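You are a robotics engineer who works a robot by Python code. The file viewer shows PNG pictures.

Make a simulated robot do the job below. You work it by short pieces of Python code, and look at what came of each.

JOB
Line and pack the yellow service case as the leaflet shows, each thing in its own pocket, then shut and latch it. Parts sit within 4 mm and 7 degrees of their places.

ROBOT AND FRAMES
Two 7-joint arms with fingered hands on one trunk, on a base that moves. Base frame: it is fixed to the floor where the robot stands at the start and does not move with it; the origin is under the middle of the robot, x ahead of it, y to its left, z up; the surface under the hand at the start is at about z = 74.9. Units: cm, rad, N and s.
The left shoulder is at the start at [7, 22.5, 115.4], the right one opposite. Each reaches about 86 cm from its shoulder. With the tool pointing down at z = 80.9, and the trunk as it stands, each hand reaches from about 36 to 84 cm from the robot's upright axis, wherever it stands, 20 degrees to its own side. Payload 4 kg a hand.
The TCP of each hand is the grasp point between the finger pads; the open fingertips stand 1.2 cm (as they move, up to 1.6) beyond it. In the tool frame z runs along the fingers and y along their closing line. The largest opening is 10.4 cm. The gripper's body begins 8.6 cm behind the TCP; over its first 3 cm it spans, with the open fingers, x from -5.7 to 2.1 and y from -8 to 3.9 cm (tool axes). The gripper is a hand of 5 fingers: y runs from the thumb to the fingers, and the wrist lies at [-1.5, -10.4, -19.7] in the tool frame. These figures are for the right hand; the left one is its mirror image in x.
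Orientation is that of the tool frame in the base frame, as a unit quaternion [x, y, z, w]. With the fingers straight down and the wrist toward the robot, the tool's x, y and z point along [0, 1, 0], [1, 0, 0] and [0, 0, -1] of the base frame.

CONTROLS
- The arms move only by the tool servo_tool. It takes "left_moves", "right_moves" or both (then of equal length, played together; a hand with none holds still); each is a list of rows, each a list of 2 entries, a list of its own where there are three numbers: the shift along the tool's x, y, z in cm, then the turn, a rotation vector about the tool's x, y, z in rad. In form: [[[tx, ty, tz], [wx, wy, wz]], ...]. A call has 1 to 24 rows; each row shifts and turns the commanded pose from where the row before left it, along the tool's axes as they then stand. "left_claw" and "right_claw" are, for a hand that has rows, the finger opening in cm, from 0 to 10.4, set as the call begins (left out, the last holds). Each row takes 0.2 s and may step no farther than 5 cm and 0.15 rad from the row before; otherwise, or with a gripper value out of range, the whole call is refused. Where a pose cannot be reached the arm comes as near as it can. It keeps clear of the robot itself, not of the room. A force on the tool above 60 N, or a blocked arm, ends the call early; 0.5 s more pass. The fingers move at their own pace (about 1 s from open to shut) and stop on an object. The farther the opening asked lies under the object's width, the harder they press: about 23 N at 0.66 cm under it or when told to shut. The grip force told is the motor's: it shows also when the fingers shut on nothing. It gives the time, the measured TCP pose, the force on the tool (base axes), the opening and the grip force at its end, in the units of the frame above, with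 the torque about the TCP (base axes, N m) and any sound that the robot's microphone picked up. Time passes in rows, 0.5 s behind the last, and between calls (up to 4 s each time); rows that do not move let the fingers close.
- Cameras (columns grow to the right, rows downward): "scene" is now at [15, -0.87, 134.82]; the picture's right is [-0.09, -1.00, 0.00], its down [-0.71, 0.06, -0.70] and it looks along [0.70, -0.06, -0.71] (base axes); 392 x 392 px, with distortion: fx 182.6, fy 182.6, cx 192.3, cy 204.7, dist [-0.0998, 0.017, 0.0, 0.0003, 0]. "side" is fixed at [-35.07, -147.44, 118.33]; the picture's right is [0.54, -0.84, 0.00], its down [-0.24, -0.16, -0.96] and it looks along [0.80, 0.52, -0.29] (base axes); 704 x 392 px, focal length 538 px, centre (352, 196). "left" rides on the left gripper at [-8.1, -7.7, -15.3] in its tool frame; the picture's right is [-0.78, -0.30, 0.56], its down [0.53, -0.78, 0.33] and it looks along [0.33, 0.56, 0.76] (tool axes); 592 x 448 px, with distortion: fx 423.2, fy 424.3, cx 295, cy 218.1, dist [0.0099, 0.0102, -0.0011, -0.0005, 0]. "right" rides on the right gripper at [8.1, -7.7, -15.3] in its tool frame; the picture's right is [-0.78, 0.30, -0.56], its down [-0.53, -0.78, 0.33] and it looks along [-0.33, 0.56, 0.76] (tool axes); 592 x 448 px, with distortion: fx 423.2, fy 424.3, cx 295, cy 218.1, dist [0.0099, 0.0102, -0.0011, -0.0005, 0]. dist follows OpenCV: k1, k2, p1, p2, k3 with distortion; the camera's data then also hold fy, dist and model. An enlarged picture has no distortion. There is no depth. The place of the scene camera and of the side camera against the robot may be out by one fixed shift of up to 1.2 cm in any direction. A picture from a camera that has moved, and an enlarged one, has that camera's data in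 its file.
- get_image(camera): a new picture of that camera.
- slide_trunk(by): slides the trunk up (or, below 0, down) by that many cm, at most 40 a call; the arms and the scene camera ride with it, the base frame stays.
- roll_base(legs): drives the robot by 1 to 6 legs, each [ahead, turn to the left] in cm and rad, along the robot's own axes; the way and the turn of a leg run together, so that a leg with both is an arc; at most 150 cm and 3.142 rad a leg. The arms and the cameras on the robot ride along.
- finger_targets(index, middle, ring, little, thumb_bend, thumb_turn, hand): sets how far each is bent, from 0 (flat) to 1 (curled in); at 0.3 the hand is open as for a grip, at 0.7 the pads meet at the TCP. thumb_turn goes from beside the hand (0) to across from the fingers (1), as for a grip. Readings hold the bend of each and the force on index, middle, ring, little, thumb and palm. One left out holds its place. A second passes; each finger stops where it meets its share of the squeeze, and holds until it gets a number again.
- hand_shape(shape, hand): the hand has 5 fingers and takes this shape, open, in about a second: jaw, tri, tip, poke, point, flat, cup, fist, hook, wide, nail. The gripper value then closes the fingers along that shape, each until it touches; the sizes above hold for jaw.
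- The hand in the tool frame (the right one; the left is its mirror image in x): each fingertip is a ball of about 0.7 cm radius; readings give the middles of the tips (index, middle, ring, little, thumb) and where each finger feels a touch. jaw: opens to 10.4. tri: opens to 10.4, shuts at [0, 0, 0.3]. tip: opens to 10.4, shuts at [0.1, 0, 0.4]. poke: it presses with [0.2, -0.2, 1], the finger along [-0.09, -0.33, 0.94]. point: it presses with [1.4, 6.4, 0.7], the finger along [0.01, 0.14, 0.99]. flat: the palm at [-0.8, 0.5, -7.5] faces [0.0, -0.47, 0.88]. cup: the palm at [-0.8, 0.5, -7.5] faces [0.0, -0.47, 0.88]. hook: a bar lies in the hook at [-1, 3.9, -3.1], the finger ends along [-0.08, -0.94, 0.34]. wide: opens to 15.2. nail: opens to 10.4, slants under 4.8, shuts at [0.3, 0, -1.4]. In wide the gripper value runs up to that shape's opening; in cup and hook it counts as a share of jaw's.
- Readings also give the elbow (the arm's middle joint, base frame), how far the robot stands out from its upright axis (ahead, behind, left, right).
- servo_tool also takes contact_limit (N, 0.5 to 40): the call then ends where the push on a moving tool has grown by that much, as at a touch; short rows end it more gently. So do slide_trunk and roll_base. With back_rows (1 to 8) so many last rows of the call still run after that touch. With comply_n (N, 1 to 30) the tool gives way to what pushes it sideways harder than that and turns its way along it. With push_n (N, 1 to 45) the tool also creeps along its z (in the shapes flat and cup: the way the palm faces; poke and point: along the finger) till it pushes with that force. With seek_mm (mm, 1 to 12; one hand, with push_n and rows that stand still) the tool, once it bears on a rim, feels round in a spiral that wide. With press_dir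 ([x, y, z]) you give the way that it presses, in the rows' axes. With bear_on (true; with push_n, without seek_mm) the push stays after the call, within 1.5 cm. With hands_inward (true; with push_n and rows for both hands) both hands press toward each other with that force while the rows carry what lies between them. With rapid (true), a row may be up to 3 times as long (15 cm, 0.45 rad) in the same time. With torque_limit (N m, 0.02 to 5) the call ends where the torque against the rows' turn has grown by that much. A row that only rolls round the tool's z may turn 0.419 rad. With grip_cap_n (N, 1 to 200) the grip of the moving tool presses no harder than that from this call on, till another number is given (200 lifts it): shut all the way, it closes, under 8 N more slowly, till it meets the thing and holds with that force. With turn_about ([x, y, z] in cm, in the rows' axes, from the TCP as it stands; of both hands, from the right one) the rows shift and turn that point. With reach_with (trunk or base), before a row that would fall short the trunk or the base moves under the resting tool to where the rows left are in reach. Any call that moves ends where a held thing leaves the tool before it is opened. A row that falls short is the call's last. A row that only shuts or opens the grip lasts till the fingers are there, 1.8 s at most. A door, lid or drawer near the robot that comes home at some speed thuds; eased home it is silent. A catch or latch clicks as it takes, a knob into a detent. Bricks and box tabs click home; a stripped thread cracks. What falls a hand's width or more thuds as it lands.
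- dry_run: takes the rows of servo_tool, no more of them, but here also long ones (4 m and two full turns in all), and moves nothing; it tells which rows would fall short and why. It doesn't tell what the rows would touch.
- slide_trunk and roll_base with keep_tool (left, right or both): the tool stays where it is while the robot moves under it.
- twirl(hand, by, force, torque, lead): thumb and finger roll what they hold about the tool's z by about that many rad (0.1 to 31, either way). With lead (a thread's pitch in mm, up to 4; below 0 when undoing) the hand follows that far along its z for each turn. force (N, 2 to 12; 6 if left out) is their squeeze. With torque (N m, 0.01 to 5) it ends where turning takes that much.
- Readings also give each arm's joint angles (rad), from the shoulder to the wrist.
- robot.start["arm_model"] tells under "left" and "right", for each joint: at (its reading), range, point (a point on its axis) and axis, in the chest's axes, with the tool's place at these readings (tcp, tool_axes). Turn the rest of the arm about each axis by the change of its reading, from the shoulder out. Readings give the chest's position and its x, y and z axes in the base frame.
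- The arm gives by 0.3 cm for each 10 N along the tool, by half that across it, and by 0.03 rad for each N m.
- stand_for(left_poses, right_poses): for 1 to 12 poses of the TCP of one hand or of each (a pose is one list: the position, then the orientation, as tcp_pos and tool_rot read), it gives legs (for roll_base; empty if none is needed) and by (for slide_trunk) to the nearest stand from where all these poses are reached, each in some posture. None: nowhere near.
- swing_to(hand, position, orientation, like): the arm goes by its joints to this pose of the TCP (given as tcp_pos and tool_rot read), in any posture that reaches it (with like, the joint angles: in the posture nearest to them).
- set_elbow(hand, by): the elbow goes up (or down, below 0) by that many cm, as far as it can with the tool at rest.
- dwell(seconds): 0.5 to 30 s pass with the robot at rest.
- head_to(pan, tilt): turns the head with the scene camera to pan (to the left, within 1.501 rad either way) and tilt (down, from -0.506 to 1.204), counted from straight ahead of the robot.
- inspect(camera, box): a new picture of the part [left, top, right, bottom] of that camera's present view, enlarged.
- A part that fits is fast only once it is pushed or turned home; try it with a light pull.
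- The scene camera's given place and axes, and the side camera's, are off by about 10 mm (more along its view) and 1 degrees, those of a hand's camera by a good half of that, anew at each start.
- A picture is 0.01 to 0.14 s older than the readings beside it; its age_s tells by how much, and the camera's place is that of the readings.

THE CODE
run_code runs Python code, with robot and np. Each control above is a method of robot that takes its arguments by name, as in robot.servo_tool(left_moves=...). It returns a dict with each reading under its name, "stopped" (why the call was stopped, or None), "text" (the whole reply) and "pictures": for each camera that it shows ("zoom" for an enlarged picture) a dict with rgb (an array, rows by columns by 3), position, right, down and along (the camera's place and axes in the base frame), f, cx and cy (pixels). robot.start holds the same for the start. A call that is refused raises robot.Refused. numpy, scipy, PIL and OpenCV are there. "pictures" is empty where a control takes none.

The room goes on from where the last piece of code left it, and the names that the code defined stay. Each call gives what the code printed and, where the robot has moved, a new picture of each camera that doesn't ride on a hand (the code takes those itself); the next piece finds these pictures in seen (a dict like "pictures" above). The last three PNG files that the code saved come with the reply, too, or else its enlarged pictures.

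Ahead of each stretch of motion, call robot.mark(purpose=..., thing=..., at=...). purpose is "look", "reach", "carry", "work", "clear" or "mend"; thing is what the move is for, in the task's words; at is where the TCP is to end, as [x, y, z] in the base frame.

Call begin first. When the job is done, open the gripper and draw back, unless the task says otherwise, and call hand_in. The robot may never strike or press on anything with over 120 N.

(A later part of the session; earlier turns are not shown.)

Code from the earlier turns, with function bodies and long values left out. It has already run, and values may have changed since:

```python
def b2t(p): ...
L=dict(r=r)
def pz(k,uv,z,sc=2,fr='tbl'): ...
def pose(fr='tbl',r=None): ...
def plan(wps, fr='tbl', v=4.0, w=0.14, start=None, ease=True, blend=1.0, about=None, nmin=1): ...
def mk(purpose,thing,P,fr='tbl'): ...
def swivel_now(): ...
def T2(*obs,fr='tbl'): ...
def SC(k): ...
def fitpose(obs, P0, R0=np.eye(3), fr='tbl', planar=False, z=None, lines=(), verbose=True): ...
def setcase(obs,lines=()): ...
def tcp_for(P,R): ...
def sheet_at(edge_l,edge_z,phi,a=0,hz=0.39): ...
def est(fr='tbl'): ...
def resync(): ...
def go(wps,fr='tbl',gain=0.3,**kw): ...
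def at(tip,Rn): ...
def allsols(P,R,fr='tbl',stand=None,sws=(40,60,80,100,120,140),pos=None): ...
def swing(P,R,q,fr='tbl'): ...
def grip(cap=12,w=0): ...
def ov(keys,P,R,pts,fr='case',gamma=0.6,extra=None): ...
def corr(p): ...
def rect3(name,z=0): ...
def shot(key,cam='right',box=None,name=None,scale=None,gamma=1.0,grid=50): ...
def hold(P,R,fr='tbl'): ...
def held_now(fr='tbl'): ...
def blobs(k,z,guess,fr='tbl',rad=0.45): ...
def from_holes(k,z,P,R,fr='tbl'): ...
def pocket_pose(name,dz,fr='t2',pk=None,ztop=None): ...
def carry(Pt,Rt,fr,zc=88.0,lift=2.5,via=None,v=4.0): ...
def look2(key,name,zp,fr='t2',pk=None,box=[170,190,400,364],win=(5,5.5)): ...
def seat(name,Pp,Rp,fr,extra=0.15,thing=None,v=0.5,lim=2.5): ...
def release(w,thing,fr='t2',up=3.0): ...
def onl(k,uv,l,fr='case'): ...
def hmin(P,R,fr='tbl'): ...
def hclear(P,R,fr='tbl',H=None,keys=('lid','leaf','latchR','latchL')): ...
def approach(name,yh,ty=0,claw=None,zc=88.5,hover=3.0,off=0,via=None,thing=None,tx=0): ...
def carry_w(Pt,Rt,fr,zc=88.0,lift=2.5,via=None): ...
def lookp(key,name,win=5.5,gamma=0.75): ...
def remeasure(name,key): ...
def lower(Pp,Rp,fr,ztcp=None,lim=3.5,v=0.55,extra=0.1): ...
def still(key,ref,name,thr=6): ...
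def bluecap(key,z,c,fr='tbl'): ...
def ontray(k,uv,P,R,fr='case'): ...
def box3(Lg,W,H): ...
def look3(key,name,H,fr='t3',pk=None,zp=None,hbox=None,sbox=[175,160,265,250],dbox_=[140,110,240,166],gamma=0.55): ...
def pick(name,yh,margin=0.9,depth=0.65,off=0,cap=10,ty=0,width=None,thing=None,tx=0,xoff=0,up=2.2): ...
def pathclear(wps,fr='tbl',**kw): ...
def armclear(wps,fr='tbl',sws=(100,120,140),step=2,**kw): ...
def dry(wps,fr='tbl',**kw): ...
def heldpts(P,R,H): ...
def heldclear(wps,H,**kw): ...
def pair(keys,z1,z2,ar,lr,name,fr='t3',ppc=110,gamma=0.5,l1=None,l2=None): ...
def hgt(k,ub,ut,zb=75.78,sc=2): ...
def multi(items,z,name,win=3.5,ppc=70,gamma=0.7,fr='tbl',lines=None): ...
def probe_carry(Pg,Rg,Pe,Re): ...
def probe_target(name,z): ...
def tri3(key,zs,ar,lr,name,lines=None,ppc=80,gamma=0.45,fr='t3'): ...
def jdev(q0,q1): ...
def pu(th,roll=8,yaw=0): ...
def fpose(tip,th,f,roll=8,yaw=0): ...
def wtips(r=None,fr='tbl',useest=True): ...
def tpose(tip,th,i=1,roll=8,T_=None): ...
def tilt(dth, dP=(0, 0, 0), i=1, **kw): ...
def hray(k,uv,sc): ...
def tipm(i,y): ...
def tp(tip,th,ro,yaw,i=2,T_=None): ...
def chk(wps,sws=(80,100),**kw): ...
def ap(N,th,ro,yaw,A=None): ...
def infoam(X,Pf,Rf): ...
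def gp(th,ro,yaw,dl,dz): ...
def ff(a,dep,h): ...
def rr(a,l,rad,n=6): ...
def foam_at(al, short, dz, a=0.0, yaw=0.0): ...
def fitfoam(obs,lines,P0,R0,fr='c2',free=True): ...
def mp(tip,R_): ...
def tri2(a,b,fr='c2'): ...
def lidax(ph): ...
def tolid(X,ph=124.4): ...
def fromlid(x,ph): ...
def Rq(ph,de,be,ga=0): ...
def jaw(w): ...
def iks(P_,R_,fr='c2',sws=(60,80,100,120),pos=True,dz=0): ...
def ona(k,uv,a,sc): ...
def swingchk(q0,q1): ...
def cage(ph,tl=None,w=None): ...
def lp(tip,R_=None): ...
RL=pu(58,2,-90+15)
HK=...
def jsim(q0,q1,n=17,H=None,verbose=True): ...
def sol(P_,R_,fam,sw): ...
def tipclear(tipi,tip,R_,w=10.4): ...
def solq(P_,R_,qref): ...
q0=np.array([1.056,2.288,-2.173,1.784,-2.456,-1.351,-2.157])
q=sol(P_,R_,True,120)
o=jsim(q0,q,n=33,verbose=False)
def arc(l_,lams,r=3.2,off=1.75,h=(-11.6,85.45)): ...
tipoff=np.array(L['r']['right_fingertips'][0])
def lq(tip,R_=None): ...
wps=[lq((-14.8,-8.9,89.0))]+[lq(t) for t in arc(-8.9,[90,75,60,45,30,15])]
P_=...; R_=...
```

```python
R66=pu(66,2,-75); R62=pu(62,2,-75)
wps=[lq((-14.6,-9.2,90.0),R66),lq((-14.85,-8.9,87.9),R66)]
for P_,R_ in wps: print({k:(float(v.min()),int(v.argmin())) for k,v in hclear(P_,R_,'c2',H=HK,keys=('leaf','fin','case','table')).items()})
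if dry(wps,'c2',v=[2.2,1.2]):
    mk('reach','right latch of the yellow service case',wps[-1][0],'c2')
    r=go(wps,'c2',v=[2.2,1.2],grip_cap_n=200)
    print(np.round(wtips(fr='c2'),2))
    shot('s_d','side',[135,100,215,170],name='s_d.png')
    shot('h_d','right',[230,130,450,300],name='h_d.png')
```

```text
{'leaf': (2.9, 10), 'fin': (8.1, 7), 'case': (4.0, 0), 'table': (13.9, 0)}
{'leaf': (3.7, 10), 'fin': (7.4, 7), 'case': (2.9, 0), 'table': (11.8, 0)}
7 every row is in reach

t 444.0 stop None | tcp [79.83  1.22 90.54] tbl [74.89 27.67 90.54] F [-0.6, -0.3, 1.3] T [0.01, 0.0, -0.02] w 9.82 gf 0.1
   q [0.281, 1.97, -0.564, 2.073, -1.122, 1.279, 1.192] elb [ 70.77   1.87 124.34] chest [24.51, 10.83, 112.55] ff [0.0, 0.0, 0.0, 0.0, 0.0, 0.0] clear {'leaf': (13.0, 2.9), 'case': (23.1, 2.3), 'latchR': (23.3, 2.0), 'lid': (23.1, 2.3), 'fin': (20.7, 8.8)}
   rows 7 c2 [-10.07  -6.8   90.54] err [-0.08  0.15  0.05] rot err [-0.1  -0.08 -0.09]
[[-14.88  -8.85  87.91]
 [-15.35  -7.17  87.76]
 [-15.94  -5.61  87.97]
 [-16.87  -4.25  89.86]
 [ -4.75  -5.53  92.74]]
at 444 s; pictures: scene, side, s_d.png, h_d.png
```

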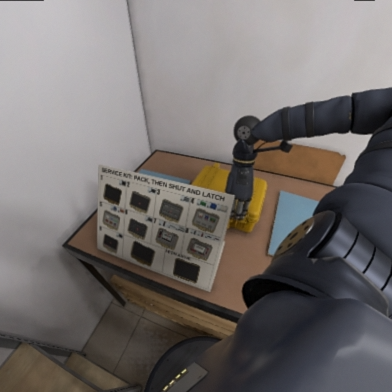

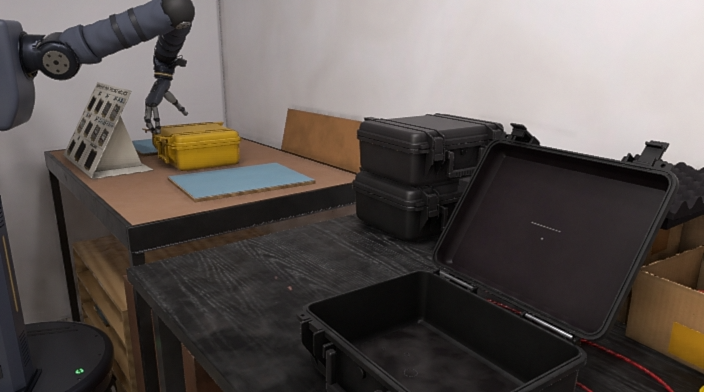

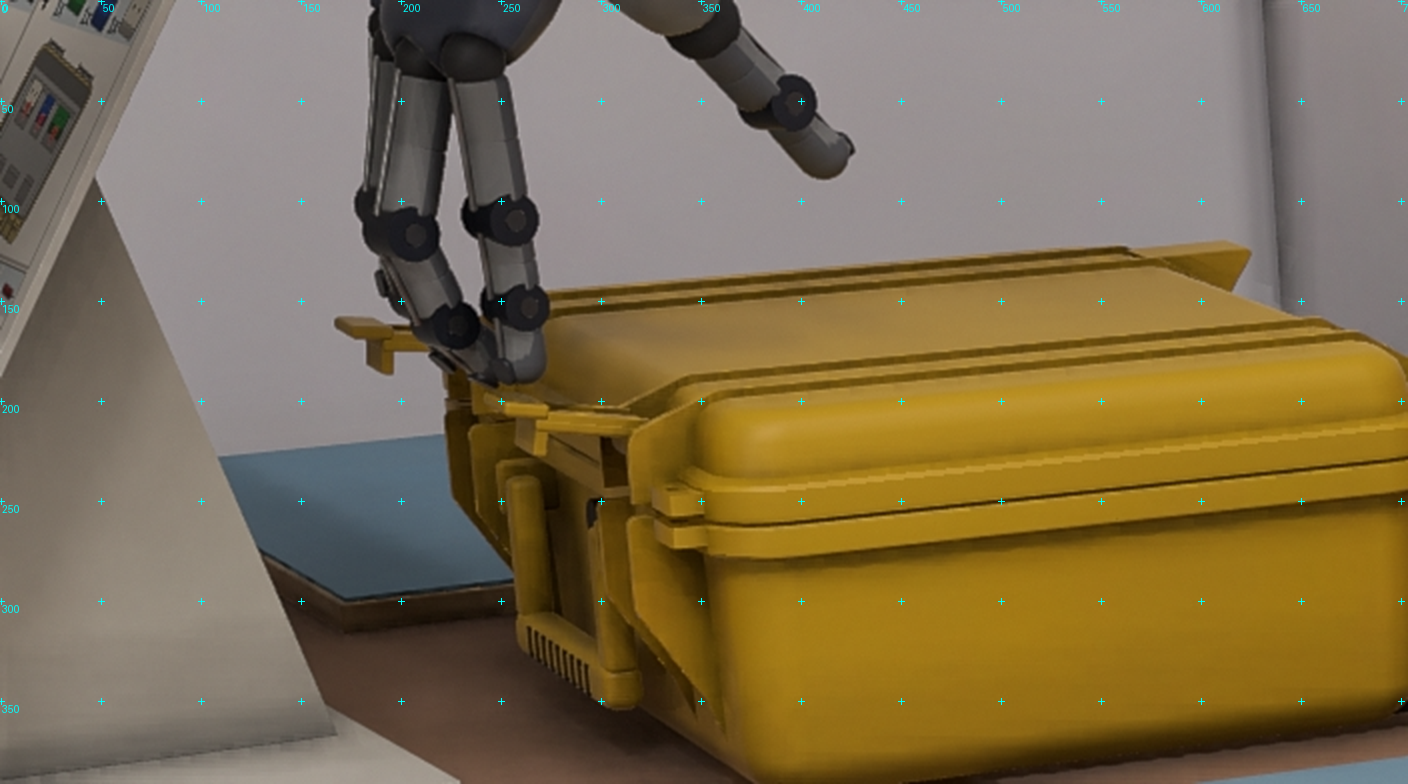

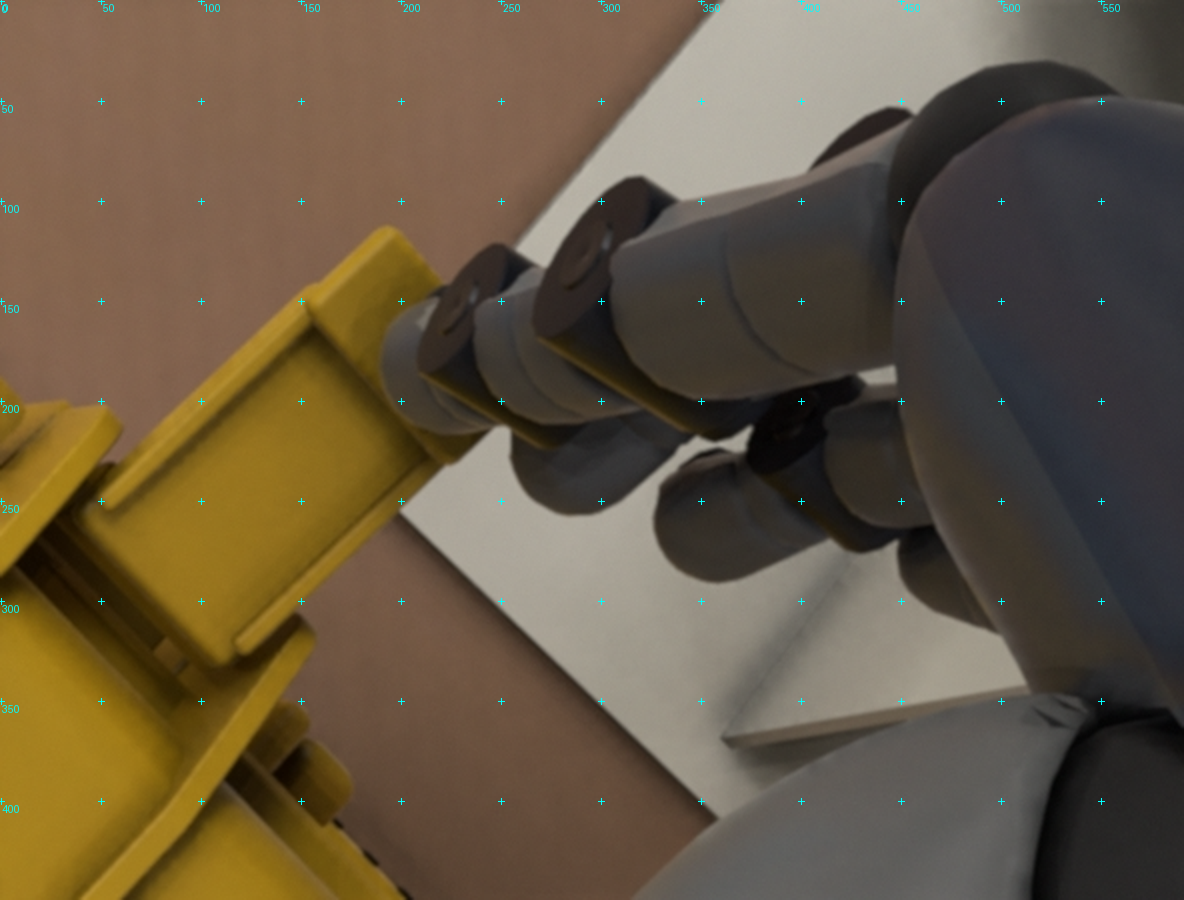

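```python
R60=pu(60,2,-75)
lams=[90,75,60,45,30,15,5]
ths=[66,65,64,62.5,61,60,60]
wps=[lq(t,pu(th,2,-75)) for t,th in zip(arc(-8.9,lams,r=3.3),ths)]
print(np.round(arc(-8.9,lams,r=3.3),2))
if dry(wps,'c2',v=0.5):
    mk('work','right latch of the yellow service case',wps[-1][0],'c2')
    r=go(wps,'c2',v=0.5,contact_limit=6,still=0)
    print(r['text'][:600])
    print(np.round(wtips(fr='c2'),2))
    shot('s_e','side',[135,100,215,170],name='s_e.png')
    shot('h_e','right',[200,100,450,300],name='h_e.png')
```

```text
[[-14.9   -8.9   87.2 ]
 [-15.24  -8.9   86.29]
 [-15.33  -8.9   85.32]
 [-15.17  -8.9   84.35]
 [-14.77  -8.9   83.47]
 [-14.14  -8.9   82.72]
 [-13.63  -8.9   82.32]]
13 every row is in reach

t 446.9 stop None | tcp [80.64  0.55 85.39] tbl [75.88 27.3  85.39] F [-0.5, -0.7, 0.2] T [0.03, 0.02, 0.03] w 10.33 gf 0.0
   q [0.213, 1.929, -0.644, 2.114, -1.328, 1.105, 1.278] elb [ 71.54   2.4  123.17] chest [24.49, 10.83, 112.55] ff [0.1, 0.0, 0.0, 0.1, 0.0, 0.0] clear {'leaf': (8.8, 4.8), 'table': (29.3, 8.0), 'case': (18.0, -0.8), 'latchR': (18.1, -1.7), 'lid': (18.0, -0.8), 'fin': (16.7, 8.4)}
   heard click
   rows 13 c2 [-9.06 -7.1  85.39] err [-0.01 -0.08 -0.05] rot err [ 0.03  0.31 -0.2 ]
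time_s: 446.9
left_tcp_pos: [5.69, 20.47, 41.95]
left_tool_rot: [0.271, 0.845, -0.439, -0.141]
left_contact_force: [0.5, 0.3, -0.3]
left_ft_torque: [0.02, 0.01, 0.02]
left_gripper_width: 10.38
left_finger_force: 0.0
left_shape: jaw
left_bend: [0.3, 0.3, 0.3, 0.3, 0.3, 0.97]
left_finger forces: [0.0, 0.1, 0.1, 0.0, 0.0, 0.1]
left_fingertips: [[-0.61, 5.78, 0.35], [1.1, 5.94, 0.4], [2.79, 6.03, 0.0], [4.32, 5.71, -1.84], [-0.03, -5.88, 0.15]]
left_joint angles: [-0.744, 0.106, -0.108, 1.436, 0.106, -0.991, 0.208]
left_elbow: [-3.94, 18.24, 87.26]
right_tcp_pos: [80.64, 0.55, 85.39]
right_tool_ro
[[-13.64  -8.92  82.31]
 [-14.1   -7.23  82.15]
 [-14.71  -5.68  82.35]
 [-15.82  -4.36  84.17]
 [ -4.05  -5.75  88.2 ]]
at 447 s; pictures: scene, side, s_e.png, h_e.png
```

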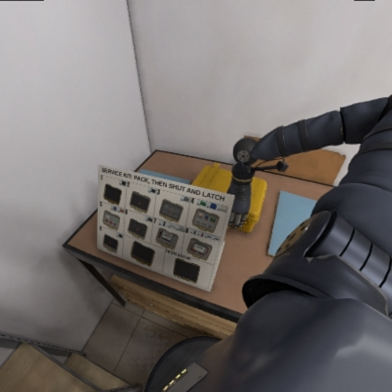

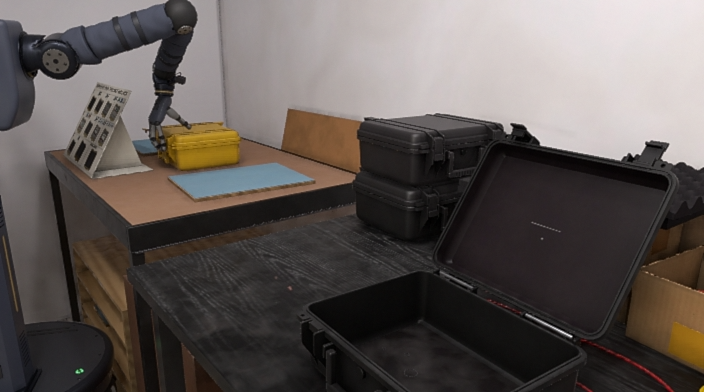

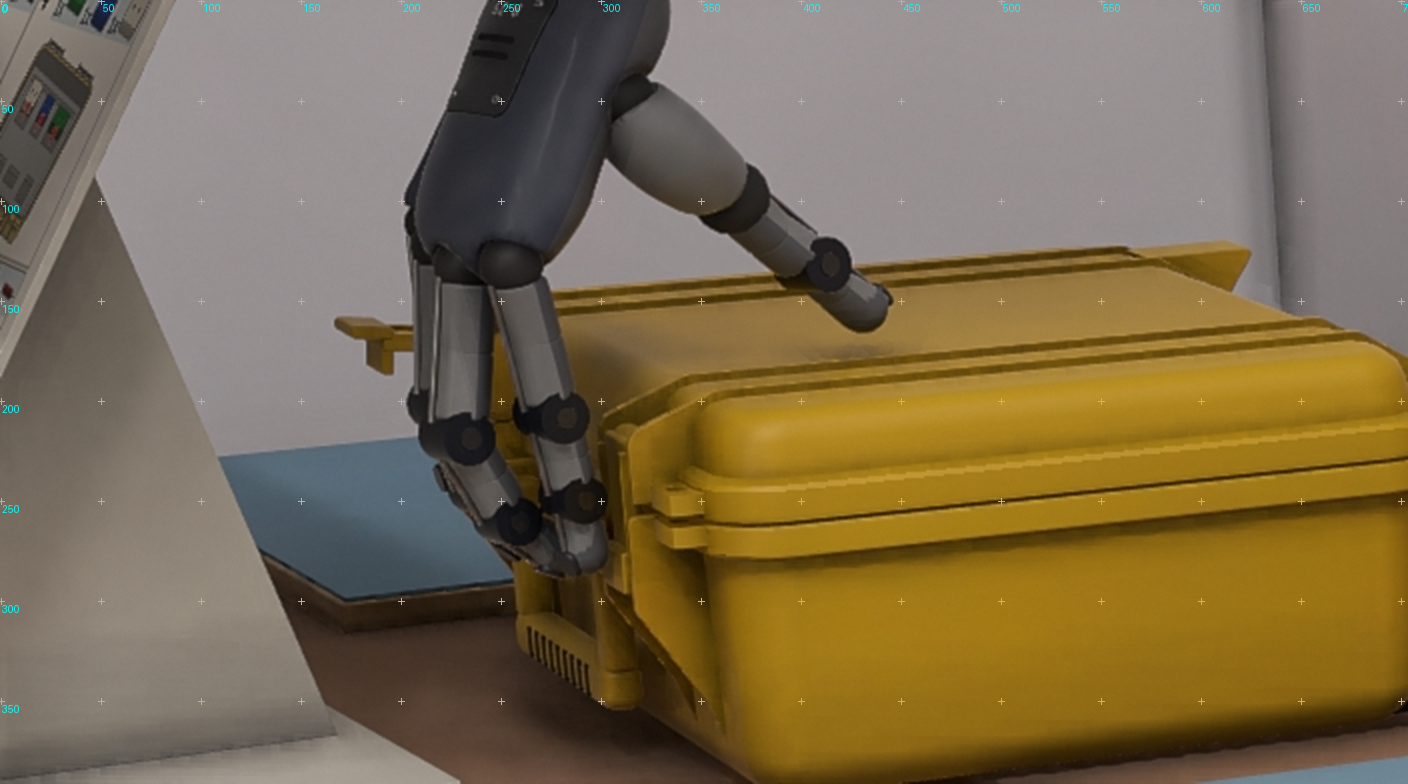

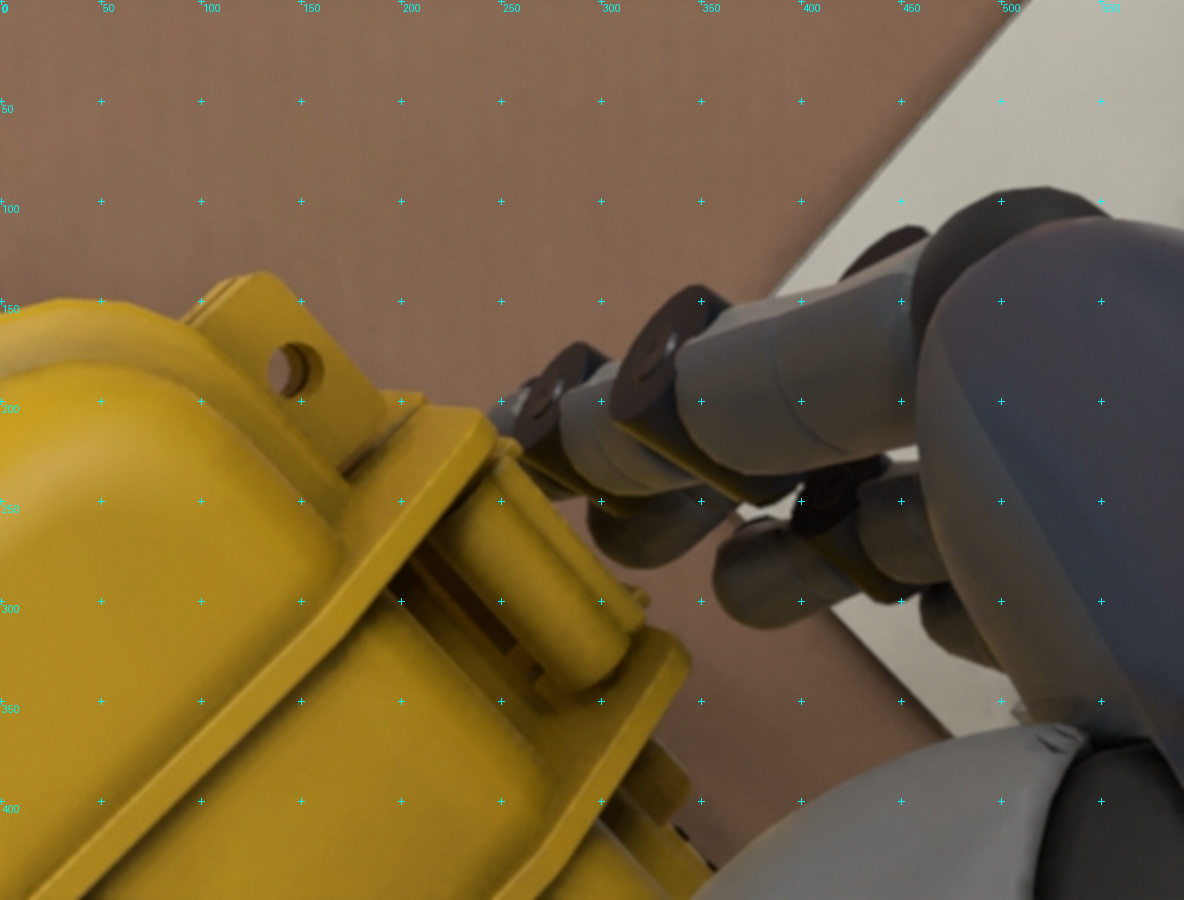

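```python
shot('s_f','side',[150,134,186,162],name='s_f.png',gamma=0.7)
shot('h_f','right',[270,160,370,260],name='h_f.png',gamma=0.7)
R66=pu(66,2,-75)
for yawL in (-75,-68,-60):
    Ra=pu(66,2,yawL)
    wps=[lq((-14.6,-8.9,85.5),pu(62,2,-75)),lq((-14.3,-6,89.0),pu(66,2,-73)),lq((-14.5,5,89.3),Ra),lq((-14.85,8.75,87.9),Ra)]+[lq(t,pu(th,2,yawL)) for t,th in zip(arc(8.75,lams,r=3.3),ths)]
    print(yawL); dry(wps,'c2',v=2.5)
    rows,ps=plan(wps,'c2',v=1.0,start=est('c2'))
    hs=[hclear(P_,R_,'c2',H=HK,keys=('leaf','fin','case','table')) for P_,R_ in ps]
    print({k:min(float(h[k].min()) for h in hs) for k in hs[0]})
    iks(*wps[-1],sws=(80,90,100,110,120))
print(swivel_now())
```

```text
-75
13 every row is in reach

{'leaf': 3.6, 'fin': 4.9, 'case': 0.9, 'table': 6.2}
   d 45.6
       80 8.0 [1.04, 1.16, -1.04, 1.69, -1.65, 1.68, 1.45]
       90 9.5 [1.36, 1.2, -1.45, 1.69, -1.54, 1.55, 1.45]
       100 9.6 [1.71, 1.19, -1.9, 1.69, -1.42, 1.41, 1.44]
       110 9.6 [1.99, 1.13, -2.27, 1.69, -1.3, 1.28, 1.41]
       120 9.6 [-0.98, 2.11, 0.59, 1.69, -1.18, 1.16, 1.36]
-68
13 every row is in reach

{'leaf': 3.5, 'fin': 4.8, 'case': 0.9, 'table': 6.2}
   d 45.5
       80 7.8 [1.06, 1.15, -1.05, 1.69, -1.65, 1.69, 1.34]
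       90 9.3 [1.37, 1.19, -1.46, 1.69, -1.54, 1.56, 1.34]
       100 9.3 [1.71, 1.18, -1.89, 1.69, -1.43, 1.43, 1.33]
       110 9.3 [1.98, 1.12, -2.26, 1.69, -1.31, 1.29, 1.31]
       120 9.3 [-0.99, 2.12, 0.6, 1.69, -1.18, 1.17, 1.26]
-60
13 every row is in reach

{'leaf': 2.9, 'fin': 4.5, 'case': 0.9, 'table': 6.2}
   d 45.4
       80 7.6 [1.07, 1.14, -1.07, 1.69, -1.66, 1.71, 1.22]
       90 8.8 [1.38, 1.18, -1.47, 1.69, -1.55, 1.57, 1.22]
       100 8.8 [1.7, 1.17, -1.89, 1.69, -1.44, 1.44, 1.21]
       110 8.8 [1.97, 1.11, -2.25, 1.69, -1.32, 1.31, 1.19]
       120 8.8 [2.15, 1.01, -2.53, 1.69, -1.2, 1.18, 1.14]
       120 8.8 [-1.0, 2.13, 0.62, 1.69, -1.2, 1.18, 1.14]
(119.86176486920598, 34.98497253750881)
at 447 s; pictures: scene, side, s_f.png, h_f.png
```

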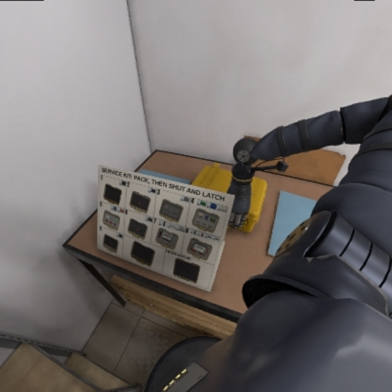

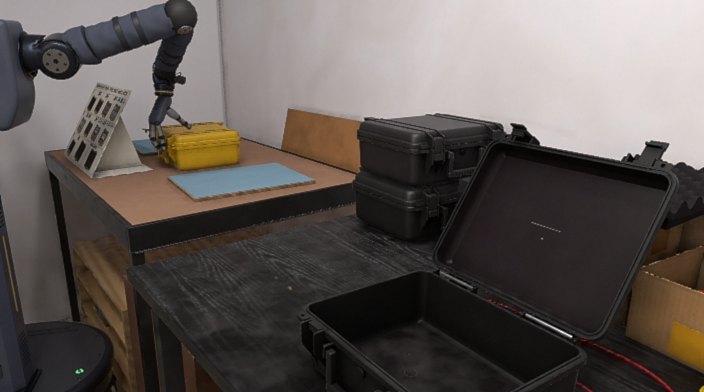

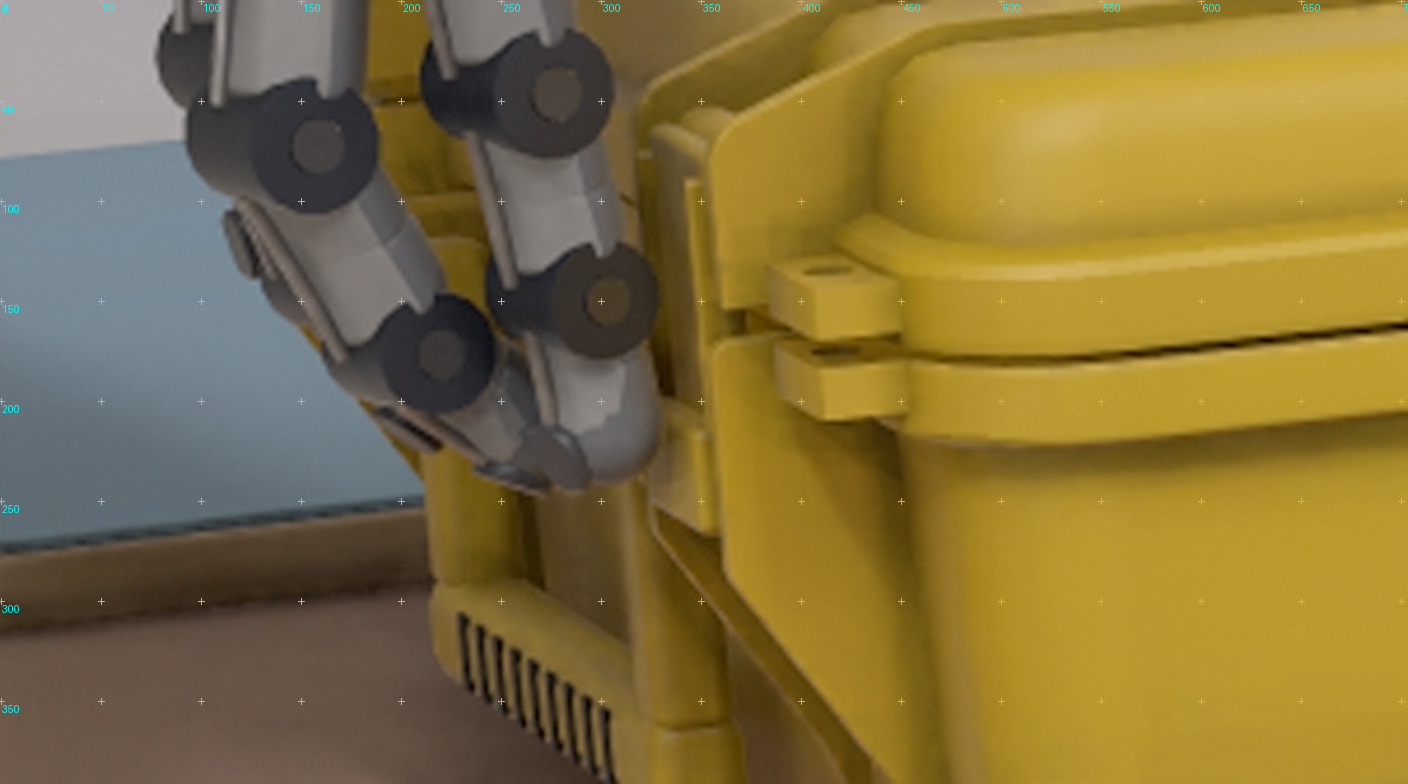

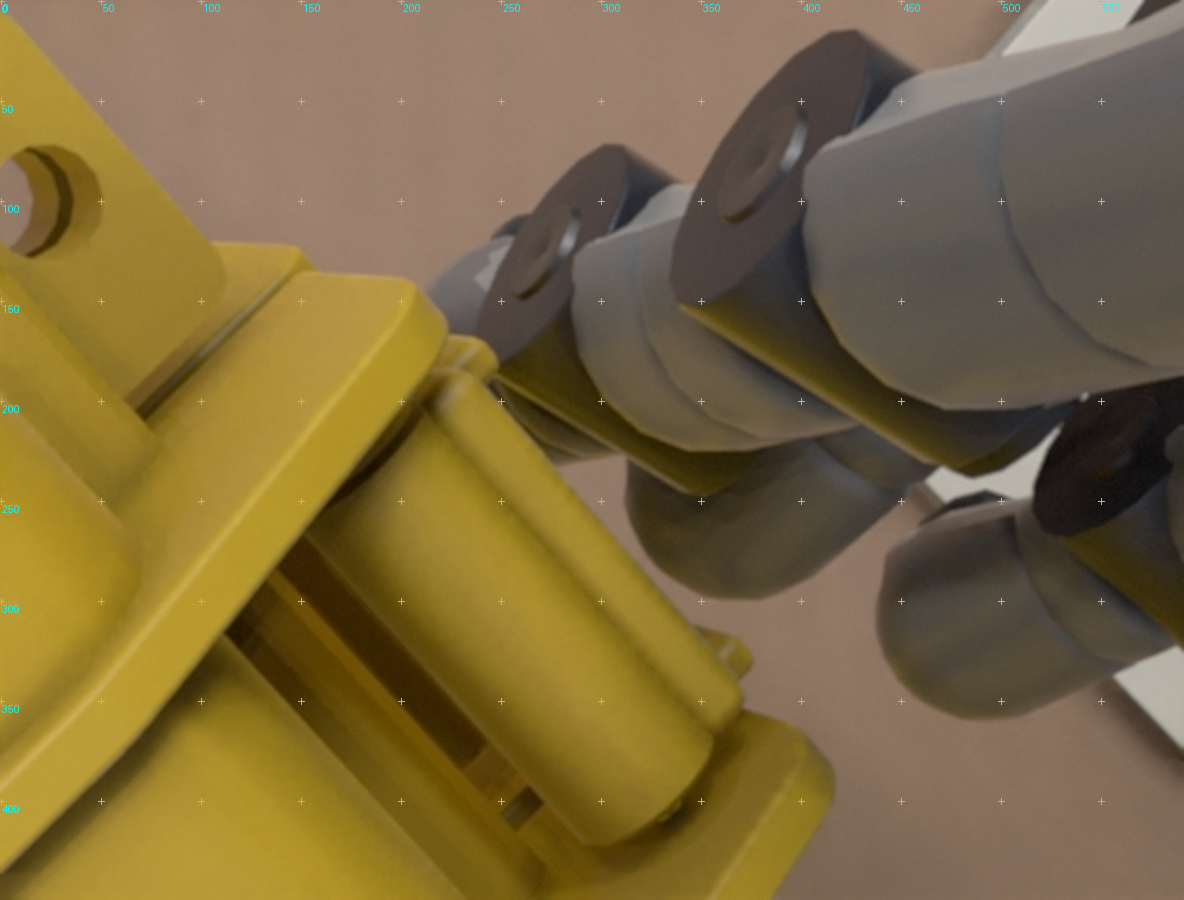

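```python
yawL=-75; Ra=pu(66,2,yawL)
wps=[lq((-14.5,-8.9,85.0),pu(62,2,-75)),lq((-14.3,-6,89.2),pu(66,2,-75)),lq((-14.5,5.5,89.5),Ra),lq((-14.85,8.75,87.9),Ra)]
vv=[2.0,2.5,3.0,1.8]
if dry(wps,'c2',v=vv):
    mk('reach','left latch of the yellow service case',wps[-1][0],'c2')
    r=go(wps,'c2',v=vv)
    print(np.round(wtips(fr='c2'),2))
    shot('s_g','side',[125,100,205,170],name='s_g.png')
    shot('h_g','right',[200,100,450,300],name='h_g.png')
```

```text
11 every row is in reach

t 449.9 stop None | tcp [86.56 17.18 90.25] tbl [75.94 44.96 90.25] F [-0.4, 1.0, 0.3] T [-0.03, 0.02, -0.04] w 10.33 gf 0.0
   q [-0.798, 2.197, 0.436, 1.635, -0.908, 1.222, 1.229] elb [ 73.27  19.45 125.08] chest [24.5, 10.84, 112.56] ff [0.0, 0.0, 0.0, 0.1, 0.0, 0.0] clear {'leaf': (13.6, 4.0), 'case': (22.8, 2.0), 'latchL': (23.0, 1.7), 'lid': (22.8, 2.0), 'fin': (21.5, 9.0)}
   rows 11 c2 [-10.07  10.52  90.25] err [-0.09 -0.18 -0.24] rot err [-0.2  -0.03 -0.11]
[[-14.88   8.7   87.83]
 [-15.36  10.38  87.67]
 [-15.94  11.94  87.88]
 [-16.87  13.31  89.77]
 [ -4.75  12.02  92.65]]
at 450 s; pictures: scene, side, s_g.png, h_g.png
```

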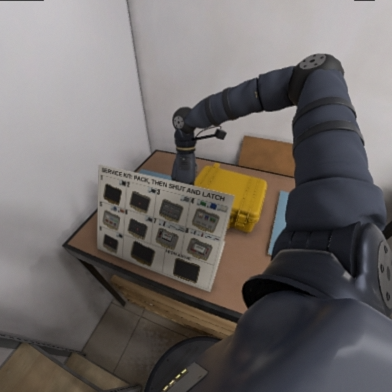

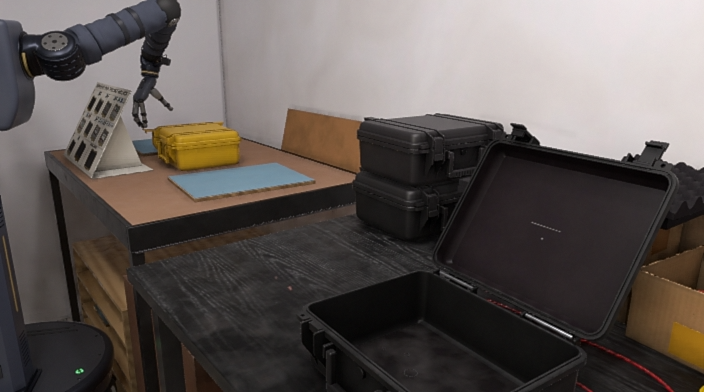

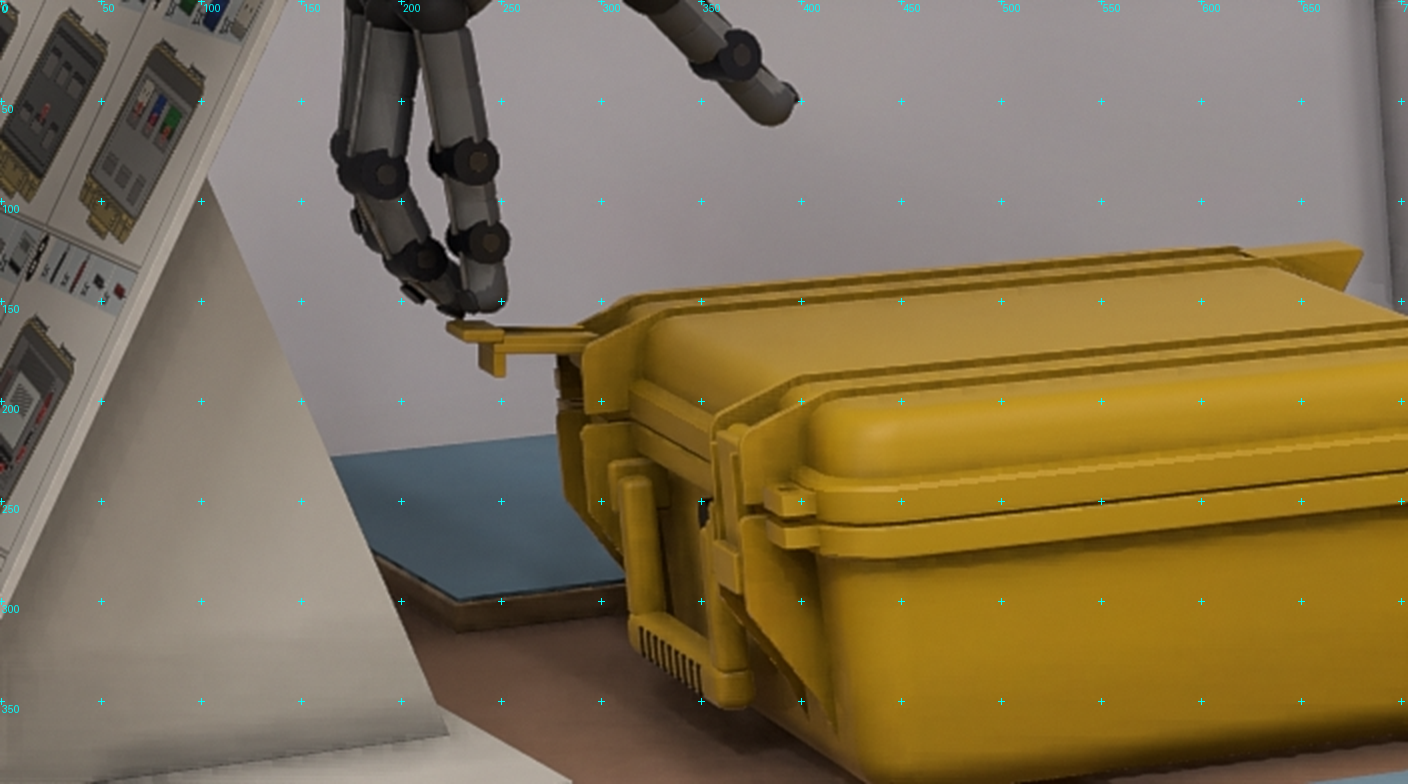

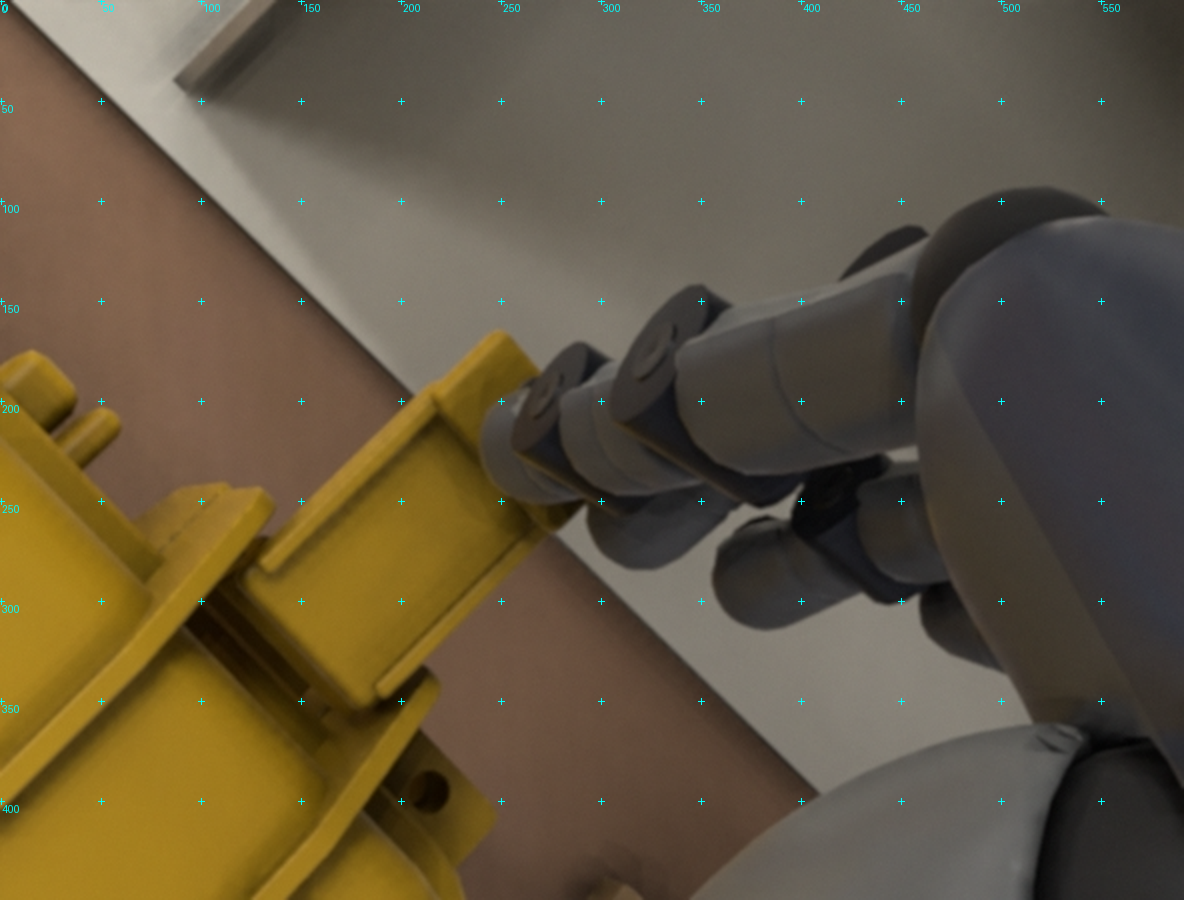

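```python
wps=[lq(t,pu(th,2,-75)) for t,th in zip(arc(8.75,lams,r=3.35),ths)]
if dry(wps,'c2',v=0.5):
    mk('work','left latch of the yellow service case',wps[-1][0],'c2')
    r=go(wps,'c2',v=0.5,contact_limit=6)
    print(np.round(wtips(fr='c2'),2))
    shot('s_h','side',[125,100,205,170],name='s_h.png')
    shot('s_i','side',[140,124,180,160],name='s_i.png',gamma=0.7)
    shot('h_i','right',[270,160,370,260],name='h_i.png',gamma=0.7)
```

```text
13 every row is in reach

t 453.0 stop None | tcp [87.55 16.78 85.42] tbl [77.01 44.91 85.42] F [-0.5, 0.6, 1.4] T [-0.01, 0.03, 0.01] w 10.33 gf 0.0
   q [-0.873, 2.21, 0.393, 1.684, -1.035, 1.044, 1.297] elb [ 73.16  20.77 124.21] chest [24.53, 10.84, 112.48] ff [0.1, 0.0, 0.1, 0.0, 0.0, 0.0] clear {'leaf': (9.8, 5.8), 'table': (29.3, 8.0), 'case': (18.0, -0.9), 'latchL': (18.1, -1.6), 'lid': (18.0, -0.9), 'fin': (17.7, 8.2)}
   heard click
   rows 13 c2 [-9.01 10.54 85.42] err [ 0.05 -0.09  0.03] rot err [ 0.03  0.31 -0.2 ]
[[-13.63   8.73  82.28]
 [-14.09  10.41  82.13]
 [-14.69  11.97  82.32]
 [-15.81  13.29  84.15]
 [ -4.04  11.9   88.18]]
at 453 s; pictures: scene, side, s_h.png, s_i.png, h_i.png
```

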